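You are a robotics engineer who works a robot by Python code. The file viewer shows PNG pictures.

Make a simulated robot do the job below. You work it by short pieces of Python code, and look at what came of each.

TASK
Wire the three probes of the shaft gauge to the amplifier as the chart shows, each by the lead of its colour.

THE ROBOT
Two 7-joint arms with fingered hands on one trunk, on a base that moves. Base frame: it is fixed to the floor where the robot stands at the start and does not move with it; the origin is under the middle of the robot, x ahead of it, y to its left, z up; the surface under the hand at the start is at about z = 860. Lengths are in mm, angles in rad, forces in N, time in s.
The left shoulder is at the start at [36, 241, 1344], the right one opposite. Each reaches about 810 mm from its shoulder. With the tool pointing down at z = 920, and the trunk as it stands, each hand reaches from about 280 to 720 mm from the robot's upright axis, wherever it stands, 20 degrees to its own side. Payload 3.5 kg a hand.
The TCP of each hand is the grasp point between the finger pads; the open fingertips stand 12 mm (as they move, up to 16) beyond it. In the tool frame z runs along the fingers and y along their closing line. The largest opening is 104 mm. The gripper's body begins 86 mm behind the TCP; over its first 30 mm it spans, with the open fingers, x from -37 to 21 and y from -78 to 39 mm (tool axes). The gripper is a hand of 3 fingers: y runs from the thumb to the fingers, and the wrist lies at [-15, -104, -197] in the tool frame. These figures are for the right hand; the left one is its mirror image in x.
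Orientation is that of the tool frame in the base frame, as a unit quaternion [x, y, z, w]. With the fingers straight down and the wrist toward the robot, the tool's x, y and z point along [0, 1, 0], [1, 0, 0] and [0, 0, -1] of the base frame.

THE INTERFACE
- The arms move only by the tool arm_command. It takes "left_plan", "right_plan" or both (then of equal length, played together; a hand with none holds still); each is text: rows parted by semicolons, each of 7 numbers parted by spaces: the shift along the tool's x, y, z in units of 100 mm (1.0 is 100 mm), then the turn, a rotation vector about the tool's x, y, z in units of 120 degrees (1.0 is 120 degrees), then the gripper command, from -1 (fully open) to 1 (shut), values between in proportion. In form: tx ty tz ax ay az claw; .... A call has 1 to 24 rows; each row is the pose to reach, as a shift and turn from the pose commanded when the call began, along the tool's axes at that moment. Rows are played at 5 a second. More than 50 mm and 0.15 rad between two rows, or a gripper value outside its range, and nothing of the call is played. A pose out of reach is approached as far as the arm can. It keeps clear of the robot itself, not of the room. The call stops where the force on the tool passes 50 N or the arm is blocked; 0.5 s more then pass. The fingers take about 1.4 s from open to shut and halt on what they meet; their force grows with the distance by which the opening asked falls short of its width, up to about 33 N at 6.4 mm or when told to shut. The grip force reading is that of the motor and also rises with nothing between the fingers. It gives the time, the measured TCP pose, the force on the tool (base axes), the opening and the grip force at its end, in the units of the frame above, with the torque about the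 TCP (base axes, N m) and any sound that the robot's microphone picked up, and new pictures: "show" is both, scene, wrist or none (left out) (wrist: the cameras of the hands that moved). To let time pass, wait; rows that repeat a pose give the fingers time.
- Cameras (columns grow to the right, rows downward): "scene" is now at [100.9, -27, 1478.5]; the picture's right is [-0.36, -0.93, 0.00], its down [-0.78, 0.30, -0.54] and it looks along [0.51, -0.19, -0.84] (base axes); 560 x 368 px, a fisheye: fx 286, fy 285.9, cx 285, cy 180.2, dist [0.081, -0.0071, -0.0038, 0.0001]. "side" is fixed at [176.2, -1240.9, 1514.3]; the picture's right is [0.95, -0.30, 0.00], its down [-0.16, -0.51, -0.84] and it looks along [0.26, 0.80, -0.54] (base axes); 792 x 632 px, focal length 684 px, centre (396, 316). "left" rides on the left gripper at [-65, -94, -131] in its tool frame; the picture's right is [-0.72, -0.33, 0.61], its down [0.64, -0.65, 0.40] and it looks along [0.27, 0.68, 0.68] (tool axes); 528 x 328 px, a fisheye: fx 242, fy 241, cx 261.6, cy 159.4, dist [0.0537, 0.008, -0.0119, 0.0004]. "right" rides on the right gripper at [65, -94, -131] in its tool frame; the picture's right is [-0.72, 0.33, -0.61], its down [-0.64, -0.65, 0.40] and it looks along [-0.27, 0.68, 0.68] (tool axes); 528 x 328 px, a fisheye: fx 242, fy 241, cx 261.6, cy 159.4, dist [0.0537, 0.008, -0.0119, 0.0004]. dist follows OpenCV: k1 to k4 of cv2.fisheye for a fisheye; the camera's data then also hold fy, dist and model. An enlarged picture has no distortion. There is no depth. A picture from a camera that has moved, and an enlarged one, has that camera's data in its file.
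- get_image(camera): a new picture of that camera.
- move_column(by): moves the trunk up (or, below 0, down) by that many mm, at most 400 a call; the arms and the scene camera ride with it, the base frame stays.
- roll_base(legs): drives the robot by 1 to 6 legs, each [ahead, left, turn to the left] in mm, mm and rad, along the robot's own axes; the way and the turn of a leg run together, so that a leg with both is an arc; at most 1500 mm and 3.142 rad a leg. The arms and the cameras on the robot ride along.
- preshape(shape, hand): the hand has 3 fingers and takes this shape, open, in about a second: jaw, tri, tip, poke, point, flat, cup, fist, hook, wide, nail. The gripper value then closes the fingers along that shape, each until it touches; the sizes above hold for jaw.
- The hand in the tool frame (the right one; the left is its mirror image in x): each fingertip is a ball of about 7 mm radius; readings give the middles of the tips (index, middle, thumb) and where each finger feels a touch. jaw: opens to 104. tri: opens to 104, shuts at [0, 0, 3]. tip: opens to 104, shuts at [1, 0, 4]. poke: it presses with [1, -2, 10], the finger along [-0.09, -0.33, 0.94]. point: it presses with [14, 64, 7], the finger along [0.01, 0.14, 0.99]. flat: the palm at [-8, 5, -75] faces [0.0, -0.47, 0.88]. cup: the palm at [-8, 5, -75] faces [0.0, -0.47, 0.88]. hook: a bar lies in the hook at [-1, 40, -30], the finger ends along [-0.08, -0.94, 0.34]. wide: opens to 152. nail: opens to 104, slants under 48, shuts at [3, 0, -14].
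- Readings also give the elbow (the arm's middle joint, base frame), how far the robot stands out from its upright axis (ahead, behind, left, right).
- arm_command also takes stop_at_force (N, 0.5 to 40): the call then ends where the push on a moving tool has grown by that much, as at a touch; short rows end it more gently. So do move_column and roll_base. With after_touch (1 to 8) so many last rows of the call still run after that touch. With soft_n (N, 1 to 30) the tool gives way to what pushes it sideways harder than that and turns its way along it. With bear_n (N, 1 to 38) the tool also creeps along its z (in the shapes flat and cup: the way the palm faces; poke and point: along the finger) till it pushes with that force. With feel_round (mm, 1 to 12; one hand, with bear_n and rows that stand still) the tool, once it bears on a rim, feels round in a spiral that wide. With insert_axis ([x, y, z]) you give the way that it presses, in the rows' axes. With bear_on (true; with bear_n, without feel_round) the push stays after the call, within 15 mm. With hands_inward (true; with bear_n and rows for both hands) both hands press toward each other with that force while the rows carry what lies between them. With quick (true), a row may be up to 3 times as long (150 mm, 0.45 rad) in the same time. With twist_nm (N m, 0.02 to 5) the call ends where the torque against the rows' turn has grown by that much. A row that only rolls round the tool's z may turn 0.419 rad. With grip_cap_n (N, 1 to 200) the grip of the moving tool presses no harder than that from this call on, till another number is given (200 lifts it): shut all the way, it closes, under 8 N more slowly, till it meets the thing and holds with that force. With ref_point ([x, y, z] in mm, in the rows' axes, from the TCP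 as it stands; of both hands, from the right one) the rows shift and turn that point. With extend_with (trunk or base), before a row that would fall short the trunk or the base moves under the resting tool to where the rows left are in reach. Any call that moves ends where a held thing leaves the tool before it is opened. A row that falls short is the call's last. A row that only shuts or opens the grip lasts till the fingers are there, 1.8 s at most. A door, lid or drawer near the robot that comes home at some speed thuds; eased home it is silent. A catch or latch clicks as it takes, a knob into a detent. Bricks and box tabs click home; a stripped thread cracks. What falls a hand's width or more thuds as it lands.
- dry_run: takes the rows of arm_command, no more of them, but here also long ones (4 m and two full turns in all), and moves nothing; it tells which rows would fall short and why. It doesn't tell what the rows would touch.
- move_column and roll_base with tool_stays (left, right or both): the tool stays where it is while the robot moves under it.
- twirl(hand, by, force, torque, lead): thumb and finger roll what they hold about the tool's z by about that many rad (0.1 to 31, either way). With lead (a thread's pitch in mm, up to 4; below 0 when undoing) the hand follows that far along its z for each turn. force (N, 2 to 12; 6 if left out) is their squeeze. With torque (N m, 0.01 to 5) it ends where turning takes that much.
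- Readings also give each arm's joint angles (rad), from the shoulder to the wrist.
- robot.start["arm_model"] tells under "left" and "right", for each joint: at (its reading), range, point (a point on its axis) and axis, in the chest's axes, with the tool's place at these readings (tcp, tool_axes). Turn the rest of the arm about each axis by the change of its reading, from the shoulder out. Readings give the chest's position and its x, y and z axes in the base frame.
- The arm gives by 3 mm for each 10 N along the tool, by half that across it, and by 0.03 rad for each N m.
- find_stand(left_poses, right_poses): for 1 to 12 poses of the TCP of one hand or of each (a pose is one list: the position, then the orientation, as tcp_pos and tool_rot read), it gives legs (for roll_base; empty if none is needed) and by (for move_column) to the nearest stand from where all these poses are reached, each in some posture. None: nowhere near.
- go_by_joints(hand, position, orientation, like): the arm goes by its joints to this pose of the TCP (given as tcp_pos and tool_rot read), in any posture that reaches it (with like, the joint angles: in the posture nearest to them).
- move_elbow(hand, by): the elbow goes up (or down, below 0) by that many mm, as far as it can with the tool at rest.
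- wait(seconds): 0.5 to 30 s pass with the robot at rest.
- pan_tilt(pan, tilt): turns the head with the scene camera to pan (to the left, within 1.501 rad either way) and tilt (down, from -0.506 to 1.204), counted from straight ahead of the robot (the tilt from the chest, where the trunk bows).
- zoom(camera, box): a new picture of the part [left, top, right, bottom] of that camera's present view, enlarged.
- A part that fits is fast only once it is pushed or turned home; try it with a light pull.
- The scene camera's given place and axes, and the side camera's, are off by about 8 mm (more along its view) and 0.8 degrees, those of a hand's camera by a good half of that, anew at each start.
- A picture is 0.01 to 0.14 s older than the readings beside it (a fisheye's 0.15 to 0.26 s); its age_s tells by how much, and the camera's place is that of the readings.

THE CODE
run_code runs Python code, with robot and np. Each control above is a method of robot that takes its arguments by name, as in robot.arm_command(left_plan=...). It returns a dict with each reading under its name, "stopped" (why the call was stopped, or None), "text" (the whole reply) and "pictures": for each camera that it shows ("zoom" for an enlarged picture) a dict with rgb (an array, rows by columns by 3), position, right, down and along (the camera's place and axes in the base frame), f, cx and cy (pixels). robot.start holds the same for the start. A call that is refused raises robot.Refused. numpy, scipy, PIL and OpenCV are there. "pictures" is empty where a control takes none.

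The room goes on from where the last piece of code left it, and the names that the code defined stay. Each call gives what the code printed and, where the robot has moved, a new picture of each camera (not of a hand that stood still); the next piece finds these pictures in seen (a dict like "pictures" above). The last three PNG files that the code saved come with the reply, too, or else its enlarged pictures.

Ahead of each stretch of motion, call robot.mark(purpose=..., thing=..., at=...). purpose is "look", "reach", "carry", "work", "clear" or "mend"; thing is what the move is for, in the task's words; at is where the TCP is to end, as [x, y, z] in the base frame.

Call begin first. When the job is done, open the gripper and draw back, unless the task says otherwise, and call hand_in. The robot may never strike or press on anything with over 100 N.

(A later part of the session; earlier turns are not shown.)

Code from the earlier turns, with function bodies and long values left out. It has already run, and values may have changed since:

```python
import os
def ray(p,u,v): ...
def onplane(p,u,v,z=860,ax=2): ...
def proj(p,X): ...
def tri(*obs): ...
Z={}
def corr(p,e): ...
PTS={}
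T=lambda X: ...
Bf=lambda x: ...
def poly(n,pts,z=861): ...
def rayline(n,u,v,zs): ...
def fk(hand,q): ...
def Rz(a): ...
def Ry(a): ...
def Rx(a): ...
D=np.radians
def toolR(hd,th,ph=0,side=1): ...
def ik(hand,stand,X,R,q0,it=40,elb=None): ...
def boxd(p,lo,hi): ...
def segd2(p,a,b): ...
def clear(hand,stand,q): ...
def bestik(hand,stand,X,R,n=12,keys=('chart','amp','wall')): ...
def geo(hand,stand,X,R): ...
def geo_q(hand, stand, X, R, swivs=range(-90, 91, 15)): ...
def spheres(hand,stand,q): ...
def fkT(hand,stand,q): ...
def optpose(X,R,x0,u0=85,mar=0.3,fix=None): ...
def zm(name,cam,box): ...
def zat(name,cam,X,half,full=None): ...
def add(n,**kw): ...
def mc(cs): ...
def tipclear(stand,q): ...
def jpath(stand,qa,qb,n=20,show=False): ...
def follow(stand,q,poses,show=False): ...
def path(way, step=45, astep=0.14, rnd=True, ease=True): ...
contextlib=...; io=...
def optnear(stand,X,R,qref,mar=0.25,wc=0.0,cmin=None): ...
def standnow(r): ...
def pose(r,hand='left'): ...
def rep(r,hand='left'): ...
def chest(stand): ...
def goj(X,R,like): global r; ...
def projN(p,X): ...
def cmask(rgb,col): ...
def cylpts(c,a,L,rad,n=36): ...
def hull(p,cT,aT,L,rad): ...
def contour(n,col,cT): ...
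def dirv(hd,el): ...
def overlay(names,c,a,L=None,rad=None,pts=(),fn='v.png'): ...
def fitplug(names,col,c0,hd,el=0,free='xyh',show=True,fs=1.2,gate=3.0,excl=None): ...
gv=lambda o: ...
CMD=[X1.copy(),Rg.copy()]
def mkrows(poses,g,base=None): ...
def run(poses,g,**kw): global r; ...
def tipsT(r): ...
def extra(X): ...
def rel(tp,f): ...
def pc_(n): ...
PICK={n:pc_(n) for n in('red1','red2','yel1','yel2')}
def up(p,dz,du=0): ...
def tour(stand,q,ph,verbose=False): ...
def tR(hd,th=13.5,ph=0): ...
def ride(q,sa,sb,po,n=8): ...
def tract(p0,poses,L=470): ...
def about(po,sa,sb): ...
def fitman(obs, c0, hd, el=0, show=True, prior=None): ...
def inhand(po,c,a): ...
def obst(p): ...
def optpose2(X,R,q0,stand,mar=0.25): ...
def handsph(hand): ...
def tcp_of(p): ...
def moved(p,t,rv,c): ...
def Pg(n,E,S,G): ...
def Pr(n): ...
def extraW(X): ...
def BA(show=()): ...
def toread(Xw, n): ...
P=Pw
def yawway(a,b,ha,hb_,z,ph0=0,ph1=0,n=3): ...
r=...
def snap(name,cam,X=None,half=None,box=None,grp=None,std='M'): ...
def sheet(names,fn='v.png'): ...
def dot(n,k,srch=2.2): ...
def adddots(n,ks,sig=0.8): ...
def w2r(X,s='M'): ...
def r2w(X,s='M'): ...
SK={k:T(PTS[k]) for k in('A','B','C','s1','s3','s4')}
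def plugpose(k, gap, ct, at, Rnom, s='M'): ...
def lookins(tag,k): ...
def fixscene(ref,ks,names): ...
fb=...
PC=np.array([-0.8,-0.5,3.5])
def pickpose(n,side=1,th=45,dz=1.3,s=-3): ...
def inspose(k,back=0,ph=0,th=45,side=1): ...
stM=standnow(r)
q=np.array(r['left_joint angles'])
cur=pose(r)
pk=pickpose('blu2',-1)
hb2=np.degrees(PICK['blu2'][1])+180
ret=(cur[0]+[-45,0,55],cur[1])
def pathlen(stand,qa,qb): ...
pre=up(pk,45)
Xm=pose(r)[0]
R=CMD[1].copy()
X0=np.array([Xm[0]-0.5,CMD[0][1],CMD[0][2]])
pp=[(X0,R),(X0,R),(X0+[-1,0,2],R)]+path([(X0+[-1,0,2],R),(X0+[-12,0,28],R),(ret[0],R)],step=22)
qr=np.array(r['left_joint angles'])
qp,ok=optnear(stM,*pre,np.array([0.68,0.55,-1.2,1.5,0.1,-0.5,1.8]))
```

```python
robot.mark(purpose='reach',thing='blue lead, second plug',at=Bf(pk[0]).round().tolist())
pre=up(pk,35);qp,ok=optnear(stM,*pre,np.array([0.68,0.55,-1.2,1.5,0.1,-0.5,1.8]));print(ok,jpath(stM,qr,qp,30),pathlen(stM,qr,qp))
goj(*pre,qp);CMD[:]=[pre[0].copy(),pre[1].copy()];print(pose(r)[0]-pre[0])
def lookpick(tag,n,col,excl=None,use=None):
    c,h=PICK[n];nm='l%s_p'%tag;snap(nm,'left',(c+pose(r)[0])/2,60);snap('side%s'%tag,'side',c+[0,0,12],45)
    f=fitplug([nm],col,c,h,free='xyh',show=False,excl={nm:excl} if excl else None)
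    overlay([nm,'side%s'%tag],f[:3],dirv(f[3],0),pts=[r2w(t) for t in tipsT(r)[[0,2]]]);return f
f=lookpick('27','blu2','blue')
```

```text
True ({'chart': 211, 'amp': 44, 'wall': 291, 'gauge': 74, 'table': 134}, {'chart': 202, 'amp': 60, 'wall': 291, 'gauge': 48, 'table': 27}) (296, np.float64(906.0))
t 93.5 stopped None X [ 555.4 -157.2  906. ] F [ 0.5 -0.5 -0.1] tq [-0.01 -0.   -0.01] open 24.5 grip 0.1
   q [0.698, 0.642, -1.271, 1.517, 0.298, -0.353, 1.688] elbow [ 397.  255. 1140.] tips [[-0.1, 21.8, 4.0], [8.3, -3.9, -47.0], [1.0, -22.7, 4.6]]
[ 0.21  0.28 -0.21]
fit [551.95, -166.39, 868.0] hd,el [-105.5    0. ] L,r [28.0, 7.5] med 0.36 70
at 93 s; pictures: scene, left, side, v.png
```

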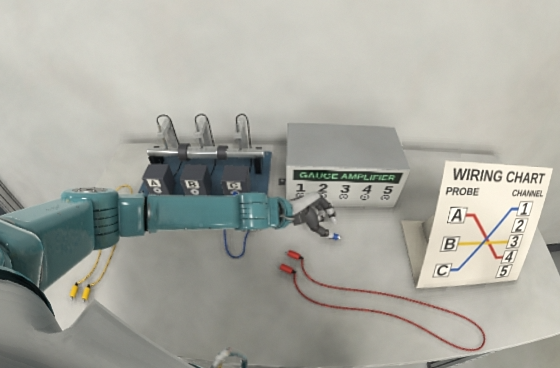

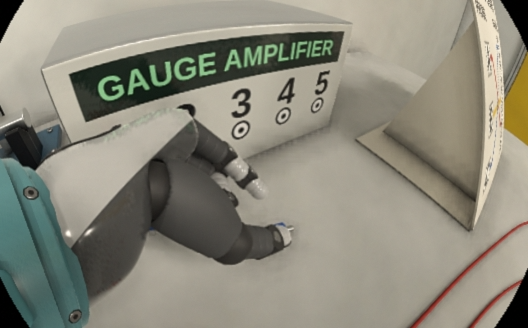

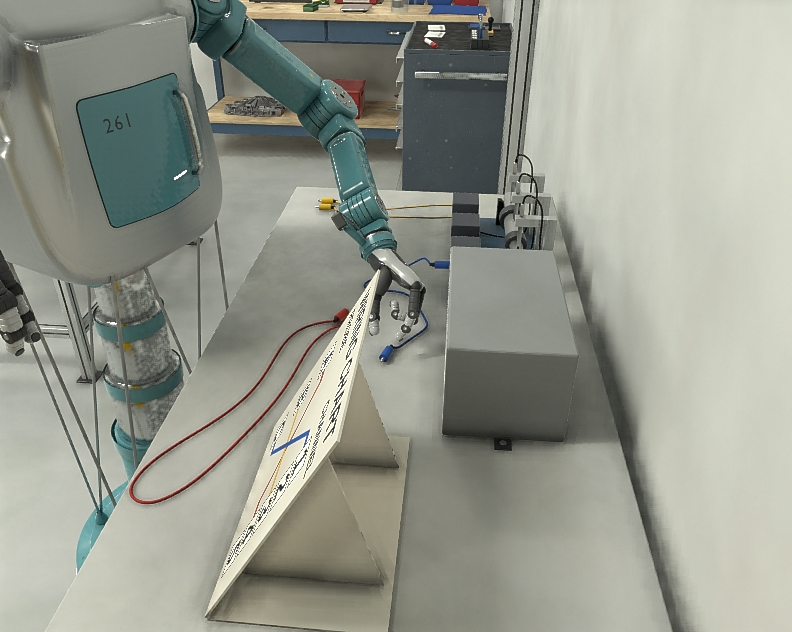

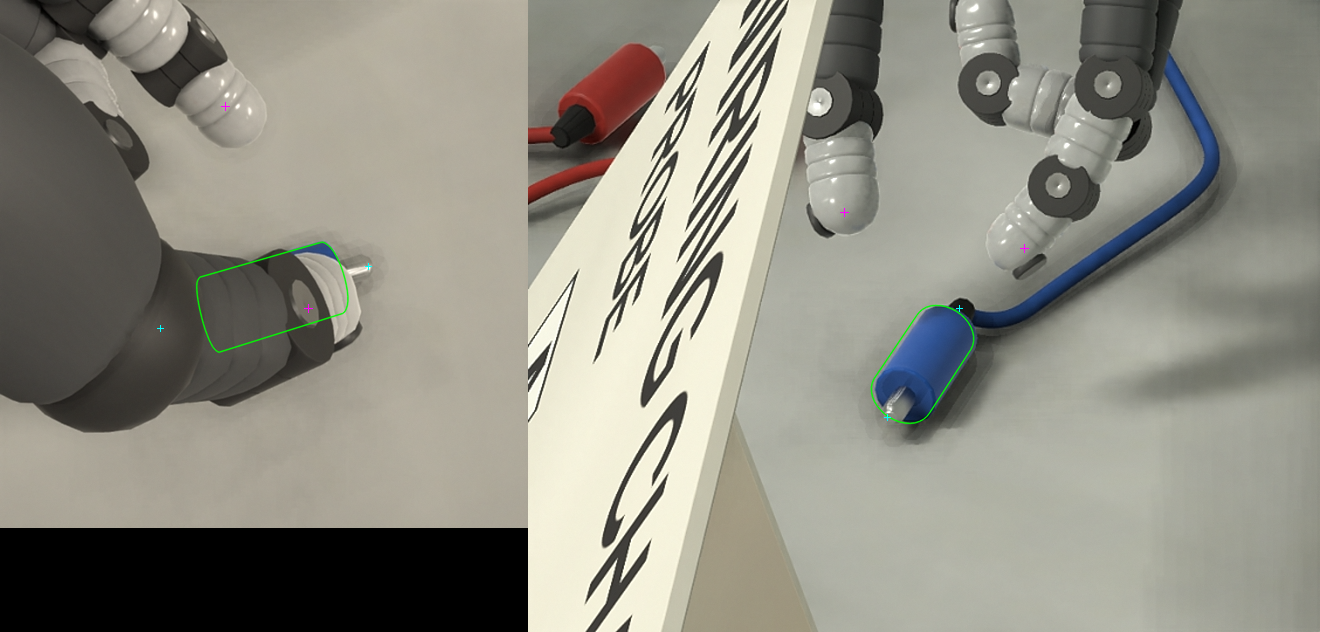

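```python
snap('l27_s','left',box=[215,85,345,165]);adddots('l27_s',['s3','s4','s5'],1.2)
PICK['blu2']=(np.array([552.4,-166.0,868]),D(-105.7));pk=pickpose('blu2',-1)
def descend(pk,o=28):
    a=CMD[0].copy();pp=[(a+(pk[0]+[0,0,6]-a)*t,pk[1]) for t in(.17,.34,.51,.68,.85,1)]+[(pk[0]+[0,0,z],pk[1]) for z in(3.5,2,1,0,-1,-2,-3,-4)]
    run(pp,gv(o),stop_at_force=2.0);X,R=pose(r);print('pinch centre (world)',r2w(X+R@PC),'tips z',tipsT(r)[:,2])
descend(pk)
def relpick(n):
    c,h=PICK[n];print('tips rel. plug (s from rear, lateral, up)',((np.array([r2w(t) for t in tipsT(r)[[0,2]]])-c)@Rz(h)+[14,0,0]).round(1).tolist())
relpick('blu2')
f=lookpick('28','blu2','blue')
```

```text
l27_s s3 [107.  292.5] d [ 7.2 -0.3] area 24.9
l27_s s4 [271.9 236.8] d [5.3 0.4] area 22.8
l27_s s5 [407.5 191. ] d [4.6 0.4] area 20.7
t 96.3 stopped stopped in row 12 (left hand): the force on the tool changed by as much as was asked; the commanded pose now lies on the row's line, as far along as the tool got X [ 554.5 -157.2  871.7] F [ 0.7 -0.   0.4] tq [ 0.04  0.01 -0.01] open 27.2 grip 0.0
   q [0.639, 0.578, -1.239, 1.389, 0.25, -0.274, 1.672] elbow [ 384.  243. 1117.] tips [[-0.1, 21.8, 4.0], [8.3, -3.9, -47.0], [-0.1, -22.1, 2.8]]
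   > left joints allow a turn about the tool's z of: [1.222, -2.269]
   > stopped in row 12 (left hand): the force on the tool changed by as much as was asked; the commanded pose now lies on the row's line, as far along as the tool got
   err [-0.02  0.73  4.49] [ 0.32 -0.13 -0.07]
pinch centre (world) [ 553.2  -162.37  869.77] tips z [868.94 899.29 869.77]
tips rel. plug (s from rear, lateral, up) [[10.2, 22.1, 0.9], [9.2, -21.8, 1.8]]
fit [554.46, -167.43, 868.0] hd,el [-105.8    0. ] L,r [28.0, 7.5] med 0.75 393
at 96 s; pictures: scene, left, side, v.png
```

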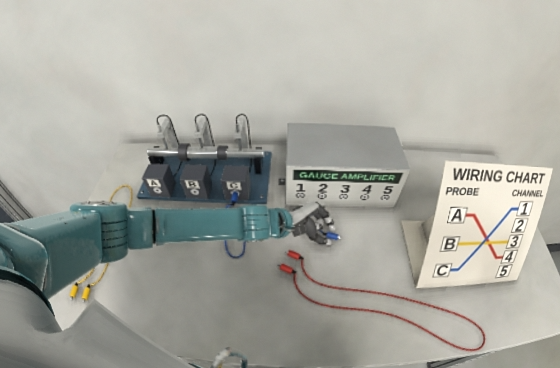

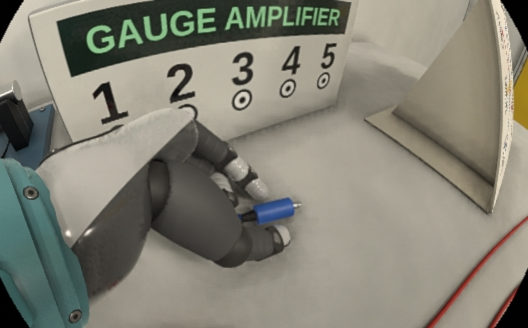

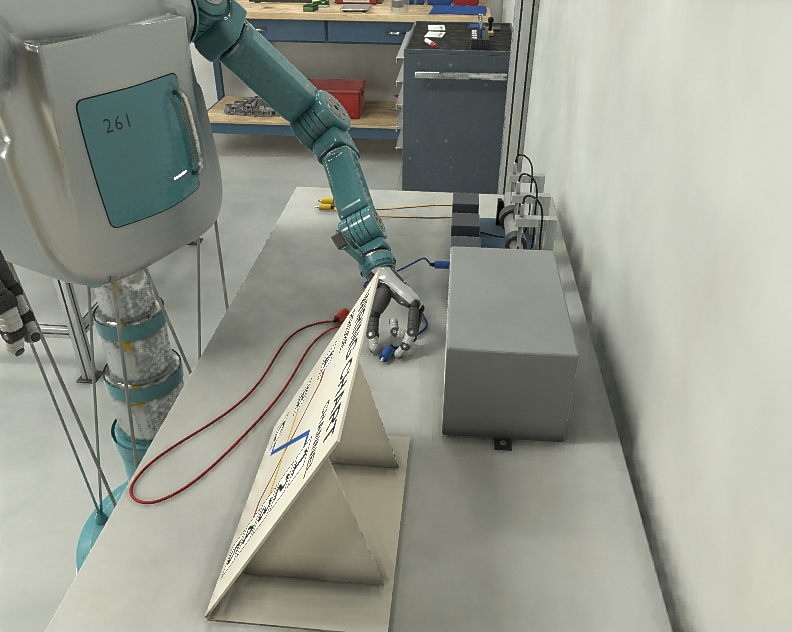

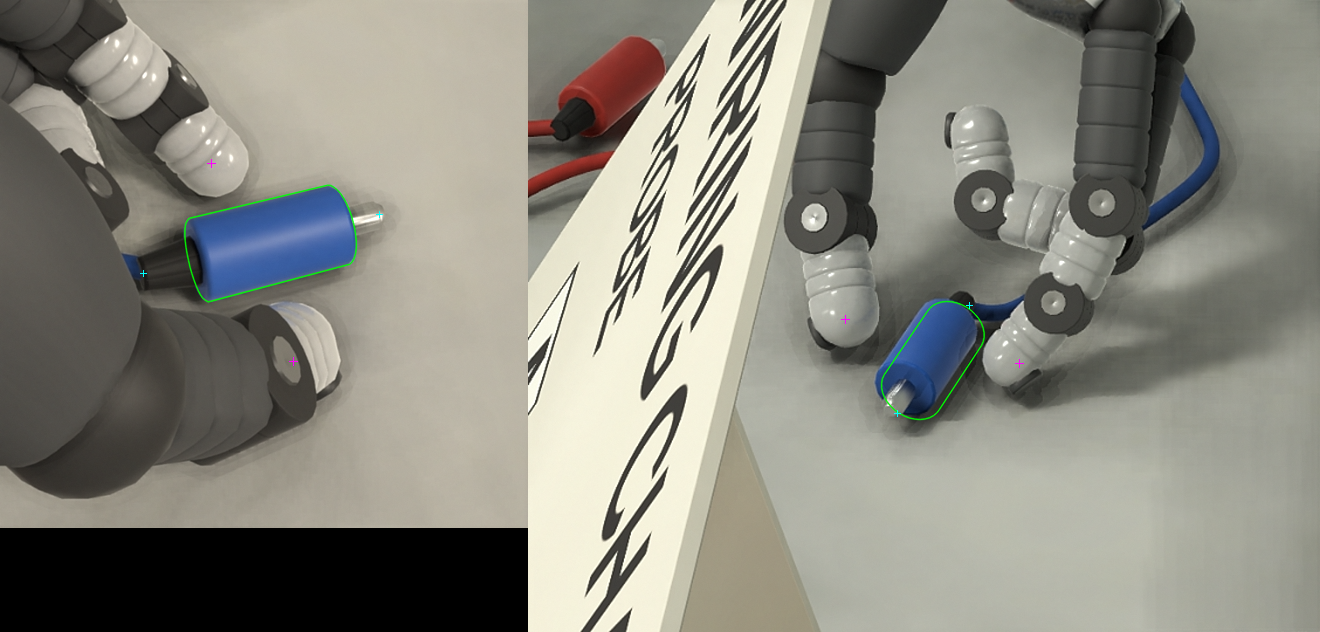

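```python
X=CMD[0]+Rz(PICK['blu2'][1])@[1.0,0.7,-1.0];R=CMD[1].copy()
run([(X,R)]*3,1,grip_cap_n=7);relpick('blu2')
f=lookpick('29','blu2','blue')
```

```text
t 97.4 stopped None X [ 554.5 -158.6  871.6] F [ 0.2 -0.7  1.9] tq [0.01 0.03 0.  ] open 7.1 grip 6.9
   q [0.642, 0.572, -1.243, 1.381, 0.251, -0.271, 1.672] elbow [ 384.  243. 1120.] tips [[-1.1, 10.2, 5.0], [9.8, -3.8, -48.5], [-0.7, -16.4, 2.4]]
   > left_mean force: [-0.28, 0.61, 2.45]
   > left_touch: [[0.0, 5.2, 4.9], -, [0.5, -11.2, 5.9]]
   > left joints allow a turn about the tool's z of: [1.047, -2.269]
   err [-0.45 -0.28  0.9 ] [-0.16  0.14 -0.04]
tips rel. plug (s from rear, lateral, up) [[13.0, 10.8, 0.8], [10.8, -15.8, 2.4]]
fit [550.1, -165.6, 868.0] hd,el [-113.3    0. ] L,r [28.0, 7.5] med 0.33 261
at 97 s; pictures: scene, left, side, v.png
```

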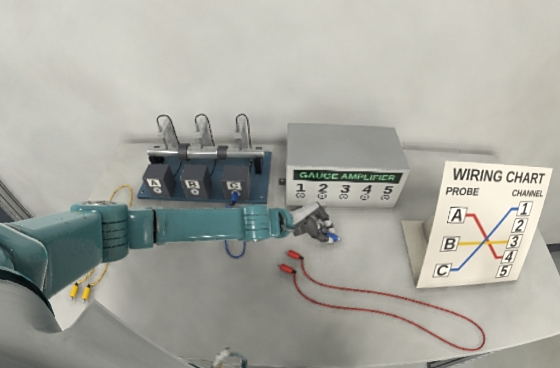

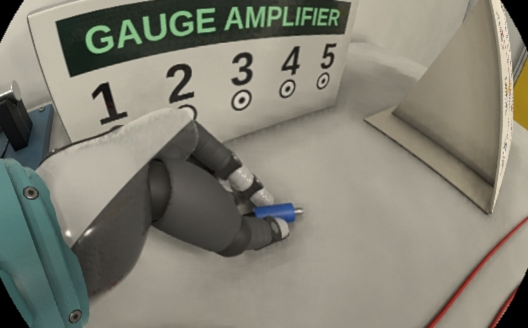

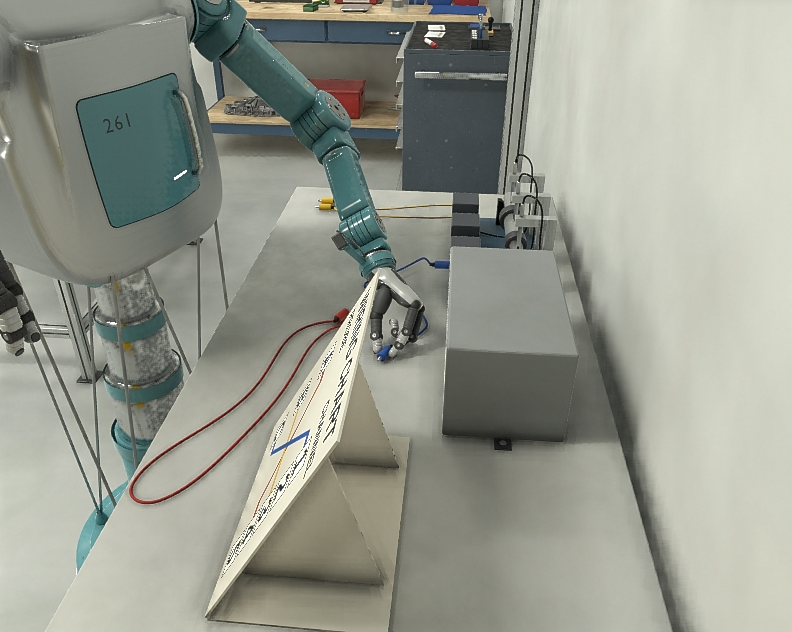

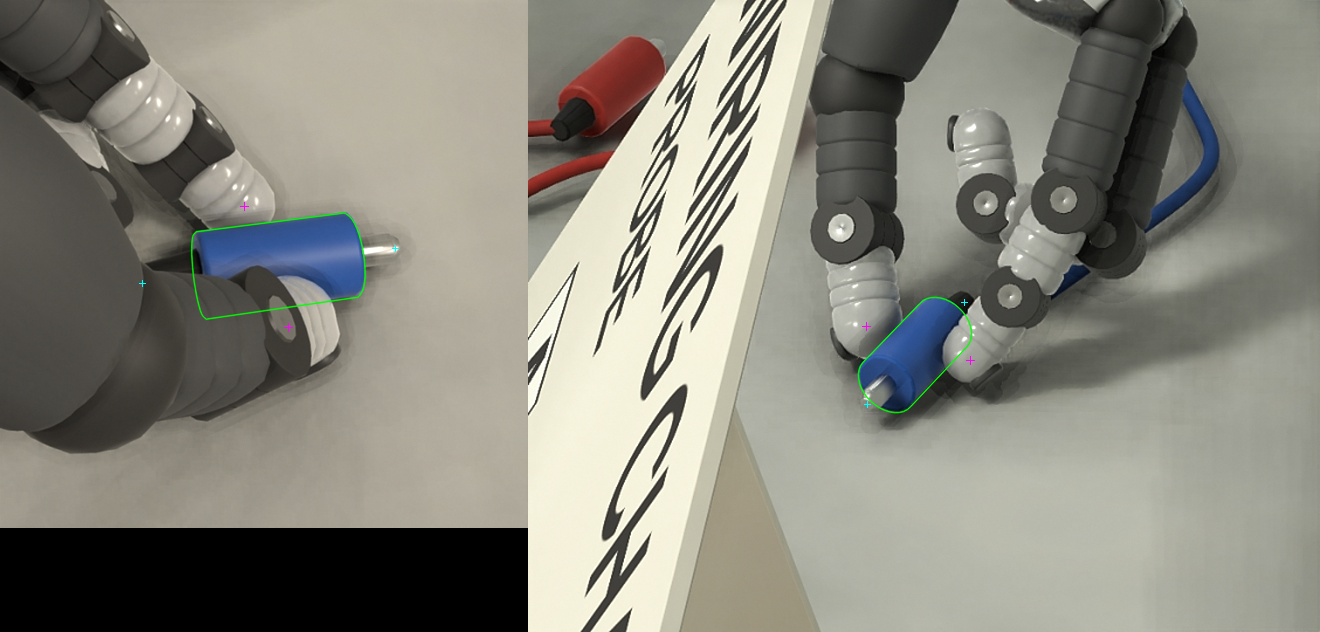

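```python
c,h=f[:3],f[3];po=pose(r);ct,at=inhand(po,w2r(c),dirv(h,0))
q=np.array(r['left_joint angles'])
for ph in(15,28):
    b=plugpose('s1',20,ct,at,toolR(0,D(45),D(ph),-1))
    w2=[tuple(CMD),(CMD[0]+[0,0,40],CMD[1]),(np.array([565,-120,922.]),tR(130,-45,-ph/2)),b]
    pp=path(w2,step=25,astep=0.13);q2,c_,m=follow(stM,q,pp+[(b[0]+[32,0,0],b[1])]);print(ph,len(pp),q2,c_,m,fkT('left',stM,q2)[2][3].round())
print(robot.dry_run(left_plan=mkrows(pp,1))['text'])
```

```text
in hand [-1.42 -2.93  6.5 ] pitch 135.1 yaw -7.5
15 19 [ 0.54 -0.25 -0.32  1.01 -0.82 -1.57  2.84] {'chart': 144, 'amp': 16, 'wall': 263, 'gauge': 83, 'table': 111} 0.14 [ 303.   33. 1098.]
28 20 [ 0.43 -0.23 -0.23  1.24 -0.72 -1.48  2.78] {'chart': 173, 'amp': 16, 'wall': 263, 'gauge': 81, 'table': 112} 0.15 [ 281.   49. 1080.]
every row is in reach
left fingertips at the last pose, as now bent (base frame): [[529.0, -300.0, 900.0], [489.0, -286.0, 936.0], [523.0, -321.0, 913.0]]
at 97 s; pictures: scene, side
```

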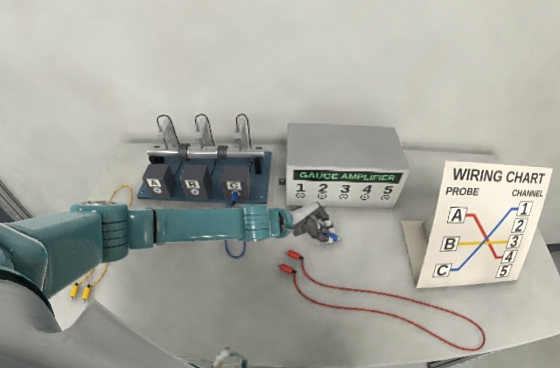

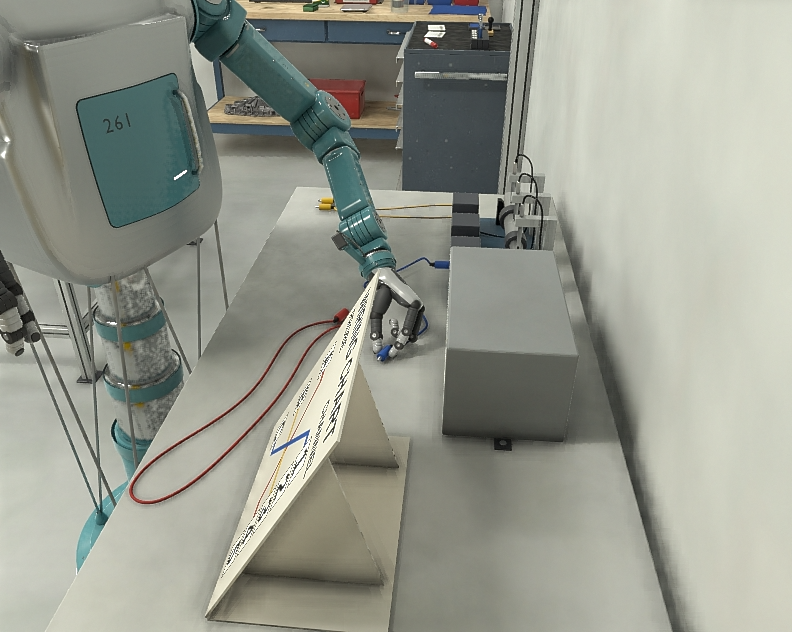

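```python
robot.mark(purpose='carry',thing='blue lead, second plug, to channel 1',at=Bf(b[0]).round().tolist())
run(pp+[b],1)
lookins('30','s1');os.remove('v2.png')
```

```text
t 101.8 stopped None X [601.1 -78.7 907. ] F [ 0.8 -0.2 -0.1] tq [ 0.02 -0.    0.01] open 7.6 grip 3.0
   q [0.412, -0.033, -0.557, 1.388, -0.45, -1.67, 2.981] elbow [ 296.   97. 1065.] tips [[-1.1, 10.2, 5.0], [7.3, -4.2, -54.1], [-1.2, -14.9, 3.4]]
   > left_touch: [[-0.1, 5.2, 5.0], -, [-1.1, -10.6, 4.0]]
   > left joints allow a turn about the tool's z of: [4.363, -0.175]
   err [ 0.02 -0.18 -0.36] [-0.27  0.27  0.11]
at 102 s; pictures: scene, left, side, v.png
```

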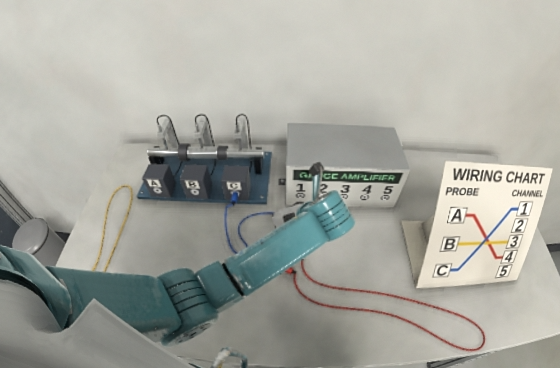

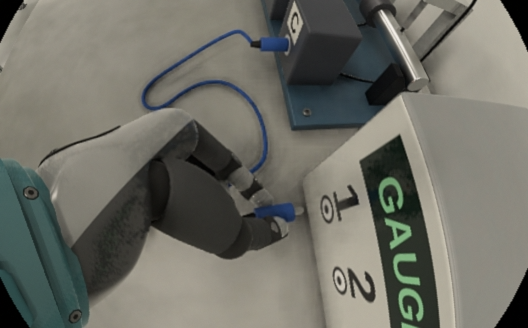

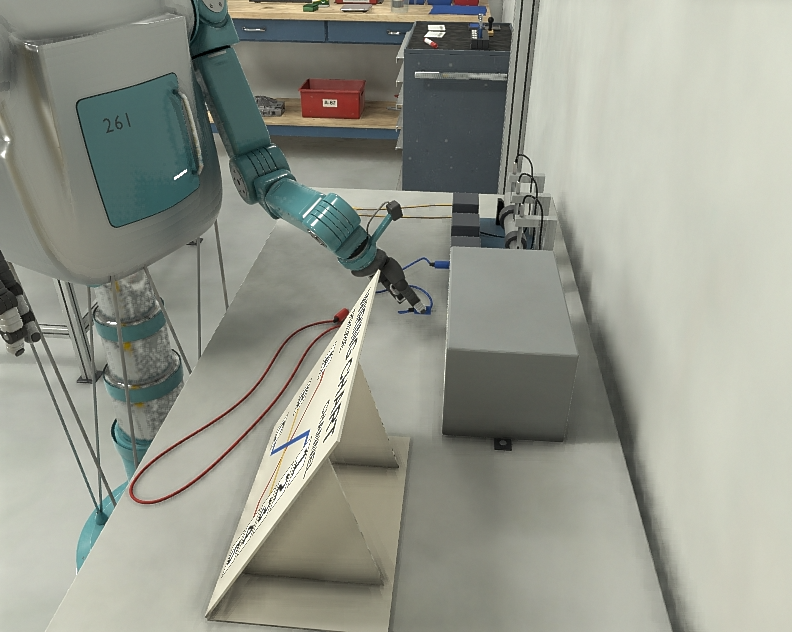

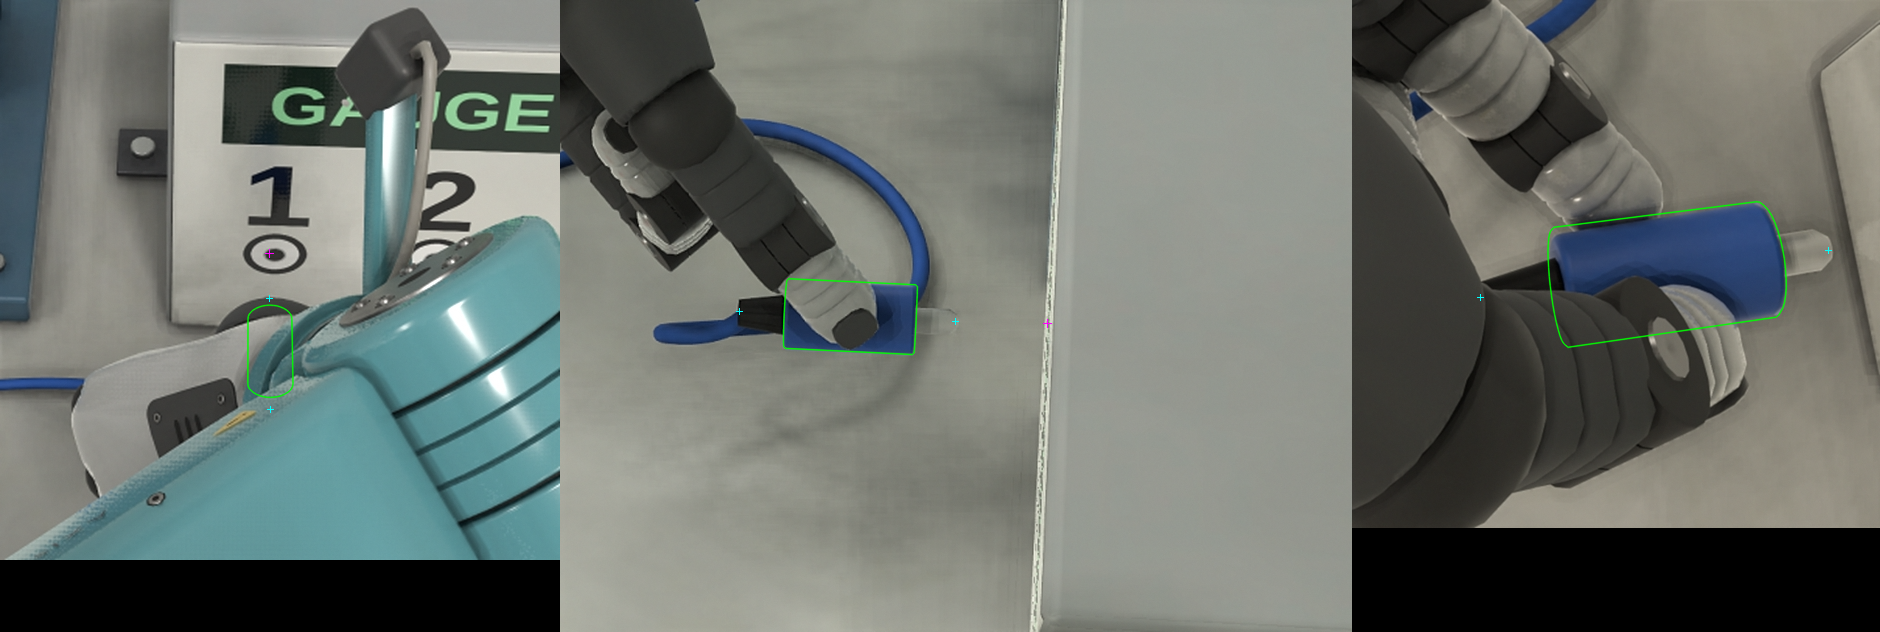

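```python
snap('l30_s','left',box=[255,170,355,300])
for k in('s1','s2'):
    uv,ar=dot('l30_s',k,1.6);print(k,np.round(uv,1),np.round(np.array(uv)-proj(P('l30_s'),PTS[k]),1),round(ar,1))
X,R=pose(r);c0=r2w(X+R@ct)
f=fitplug(['l30_p','side30'],'blue',c0,0,0,free='xyzhe',show=False,excl={'l30_p':lambda u,v:(v<235)|(u>385),'side30':lambda u,v:(u>322)|(v>349)})
print('tip - socket',f[:3]+dirv(f[3],f[4])*22.3-SK['s1'])
overlay(['l30_s'],f[:3],dirv(f[3],f[4]),pts=[SK['s1'],SK['s2']])
```

```text
s1 [320.5 141.7] [-1.6 10.8] 16.1
s2 [386.2 428.8] [ 0.8 11.7] 17.6
fit [606.76, -85.35, 905.1] hd,el [ 1.1 -0.9] L,r [28.0, 7.5] med 0.51 489
tip - socket [-20.34  -0.24  -0.43]
Traceback (most recent call last):
  File "code91", line 8, in <module>
    overlay(['l30_s'],f[:3],dirv(f[3],f[4]),pts=[SK['s1'],SK['s2']])
                                                          ~~^^^^^^
KeyError: 's2'
at 102 s; pictures: 253_zoom.png
```

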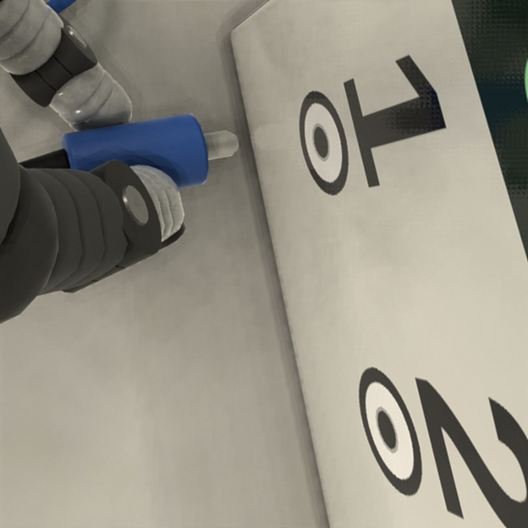

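```python
def fixhand(ref,ks,names):
    tot=np.zeros(3)
    for it in range(2):
        p=P(ref);ts=[]
        for k in ks:
            uv,ar=dot(ref,k,2.5);o,d=ray(p,*uv);e=PTS[k]-o;ts.append(e-d*(e@d))
        t=np.mean(ts,0);tot+=t
        for n in set(names)|{ref}: Z[n]=moved(Z[n],t,np.zeros(3),Z[n]['position'])
    print('hand fix',T(tot).round(1),[np.round(np.array(dot(ref,k,1.6)[0])-proj(P(ref),PTS[k]),1).tolist() for k in ks])
fixhand('l30_s',['s1'],['l30_p'])
f=fitplug(['l30_p','side30'],'blue',f[:3]+[0,2,-1],0,0,free='xyzhe',show=False,excl={'l30_p':lambda u,v:(v<235)|(u>385),'side30':lambda u,v:(u>322)|(v>349)})
off=f[:3]+dirv(f[3],f[4])*22.3-SK['s1'];print('tip - socket',off)
overlay(['l30_s','side30'],f[:3],dirv(f[3],f[4]),pts=[SK['s1']])
```

```text
hand fix [0.7 2.2 0.5] [[0.0, -0.0]]
fit [608.03, -82.93, 903.64] hd,el [ 1.1 -1.1] L,r [28.0, 7.5] med 0.51 475
tip - socket [-19.07   2.18  -1.99]
at 102 s; pictures: v.png
```

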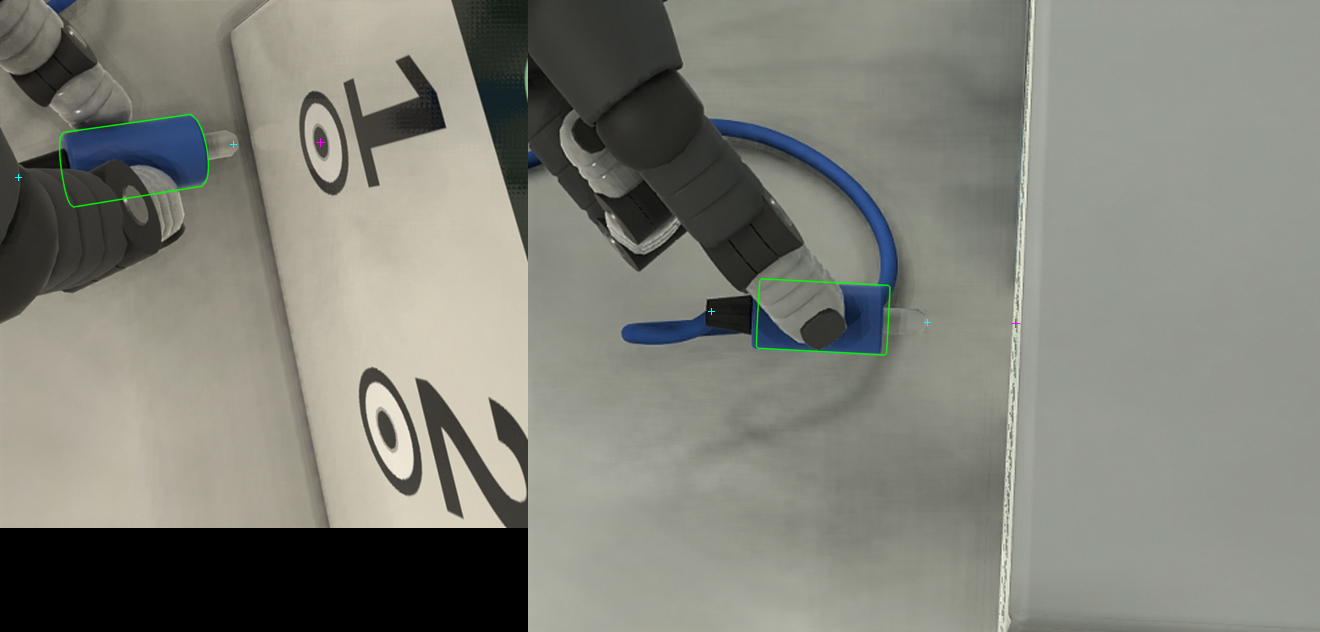

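```python
def enter(k,off,gapadd=0):
    X=CMD[0]-[0,off[1],off[2]];R=CMD[1].copy();g=-off[0]
    ds=list(np.linspace(0,g-2,max(2,int((g-2)/4)+2))[1:])+[g+d for d in(-0.5,0.8,2,3.2,4.4,5.6,6.8,8)]
    pp=[(CMD[0]+(X-CMD[0])*min(1,d/(0.6*g))+[d,0,0],R) for d in ds];X0=pose(r)[0]
    run(pp,1,stop_at_force=4);print('pin depth by travel',round(pose(r)[0][0]-X0[0]-g,1))
robot.mark(purpose='work',thing='blue plug into channel 1',at=Bf(pose(r)[0]+[29,-2,1.5]).round().tolist())
enter('s1',np.array([-19.5,2.2,-1.6]))
lookins('31','s1');os.remove('v.png');sheet(['side31','l31_p'],'v2.png')
```

```text
t 104.7 stopped stopped in row 12 (left hand): the force on the tool changed by as much as was asked; the commanded pose now lies on the row's line, as far along as the tool got X [623.3 -82.2 909. ] F [-1.6 -0.9 -0.2] tq [ 0.03  0.01 -0.04] open 6.6 grip 6.9
   q [0.478, -0.031, -0.55, 1.299, -0.417, -1.635, 2.981] elbow [ 316.   91. 1076.] tips [[-0.8, 8.3, 4.2], [7.5, -2.3, -57.9], [-1.2, -14.9, 3.4]]
   > left_touch: [[0.0, 5.1, 4.8], -, [-1.3, -10.0, 5.3]]
   > left joints allow a turn about the tool's z of: [4.363, -0.349]
   > stopped in row 12 (left hand): the force on the tool changed by as much as was asked; the commanded pose now lies on the row's line, as far along as the tool got
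   err [-5.21 -1.42  0.04] [-0.21  0.11  0.03]
pin depth by travel 2.8
at 105 s; pictures: scene, left, side, v2.png
```

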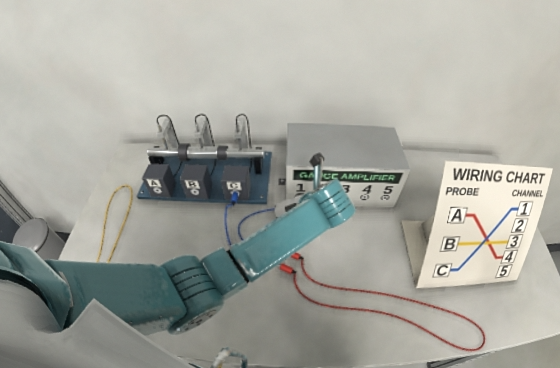

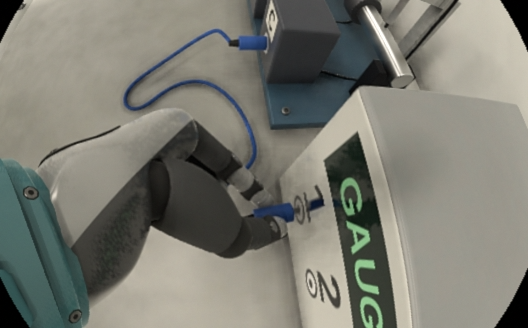

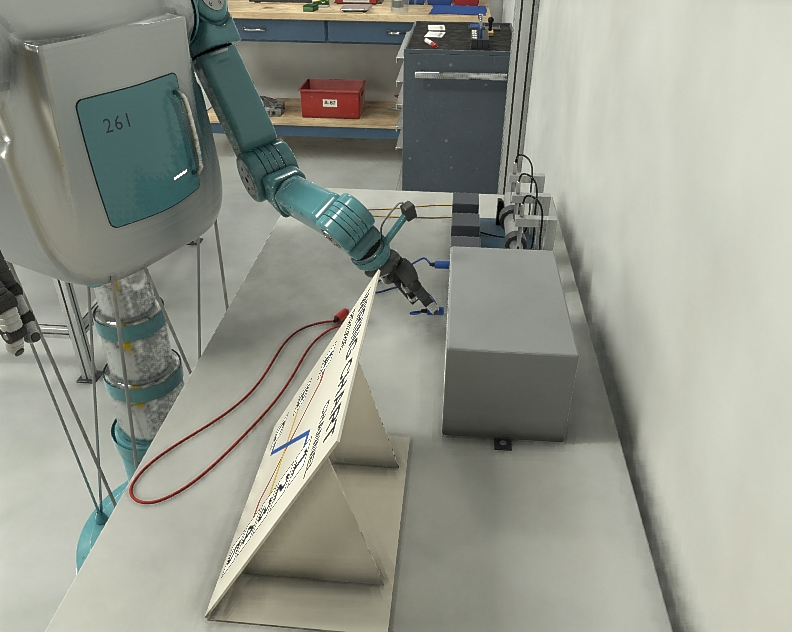

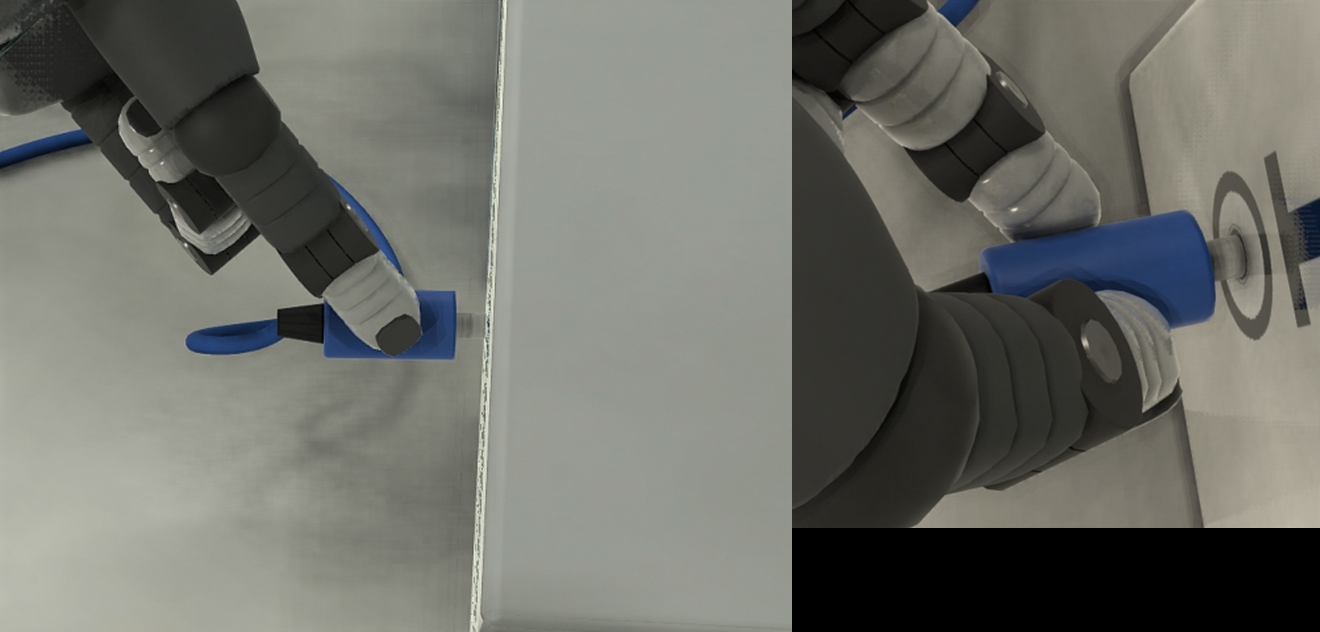

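```python
def push(d,side=0.0,upz=2.0,cap=14,f=20,n=14):
    X=CMD[0].copy();R=CMD[1].copy()
    pp=[(X,R)]+[(X+np.array([d,side,upz])*t,R) for t in np.linspace(0,1,n+1)[1:]]
    run(pp+[pp[-1]],1,stop_at_force=f,grip_cap_n=cap)
push(18,1.2,2.2)
lookins('32','s1');os.remove('v.png');sheet(['side32','l32_p'],'v2.png')
```

```text
t 108.0 stopped None X [637.2 -78.  914.4] F [-8.6  3.5  9.3] tq [-0.    0.06 -0.04] open 4.0 grip 13.5
   q [0.524, -0.016, -0.548, 1.262, -0.382, -1.625, 2.974] elbow [ 326.   91. 1084.] tips [[-1.6, 5.7, 3.1], [8.9, -1.0, -57.4], [2.9, -5.6, 0.4]]
   > left_touch: [[3.0, 4.8, 9.5], -, [7.0, -5.3, 7.4]]
   > left joints allow a turn about the tool's z of: [6.283, -0.349]
   err [-4.14  3.    3.2 ] [0.05 0.05 0.14]
at 108 s; pictures: scene, left, side, v2.png
```

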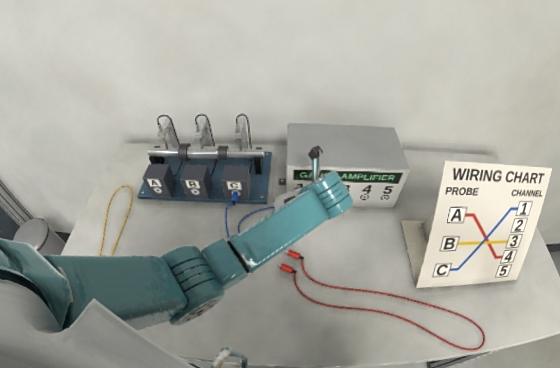

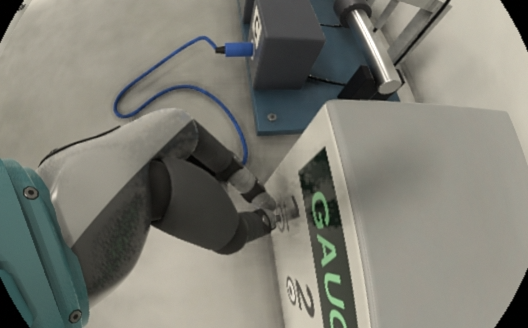

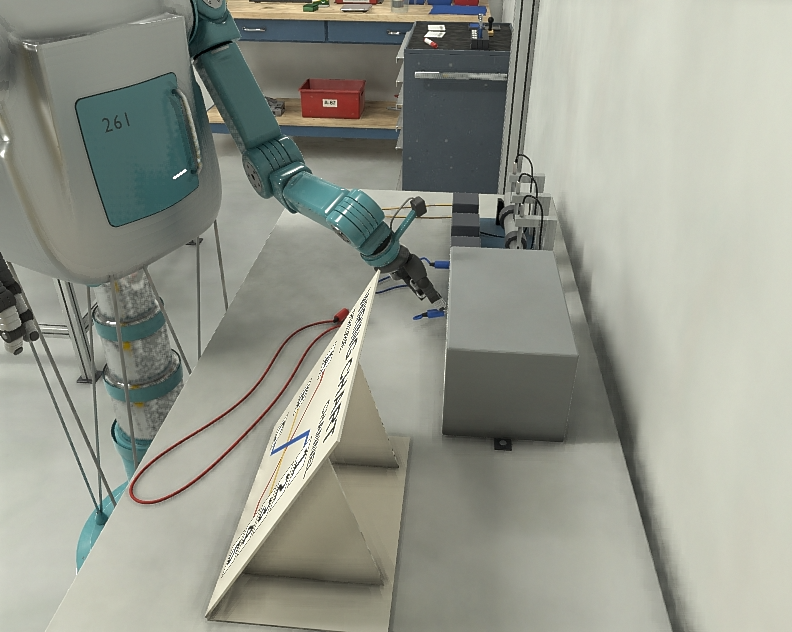

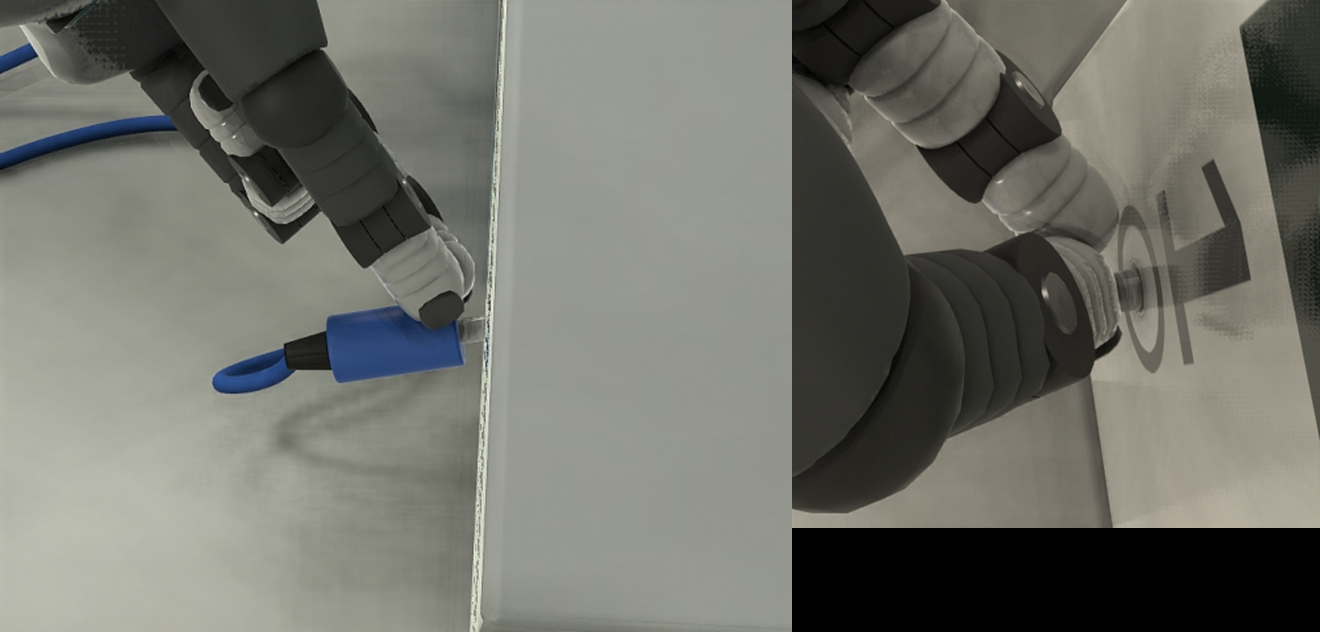

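```python
robot.mark(purpose='mend',thing='blue plug in channel 1',at=Bf(pose(r)[0]+[-14,-3,-6]).round().tolist())
Xm=pose(r)[0];R=CMD[1].copy();X=Xm+[-0.5,-0.5,0.5]
run([((CMD[0]+X)/2,R),(X,R),(X,R),(X+[-2,-1,0],R),(X+[-4,-2,0],R)],gv(28))
lookins('33','s1');os.remove('v.png');sheet(['side33','l33_p'],'v2.png')
```

```text
t 109.5 stopped None X [632.  -79.  914.7] F [ 0.4 -0.3  1.2] tq [ 0.    0.   -0.02] open 30.3 grip 0.1
   q [0.508, -0.017, -0.552, 1.285, -0.391, -1.635, 2.974] elbow [ 322.   89. 1080.] tips [[-0.3, 20.8, 4.0], [9.1, -2.6, -48.3], [0.3, -23.6, 3.6]]
   > left joints allow a turn about the tool's z of: [6.283, -0.349]
   err [-0.72  1.5  -0.2 ] [ 0.04 -0.1   0.03]
at 109 s; pictures: scene, left, side, v2.png
```

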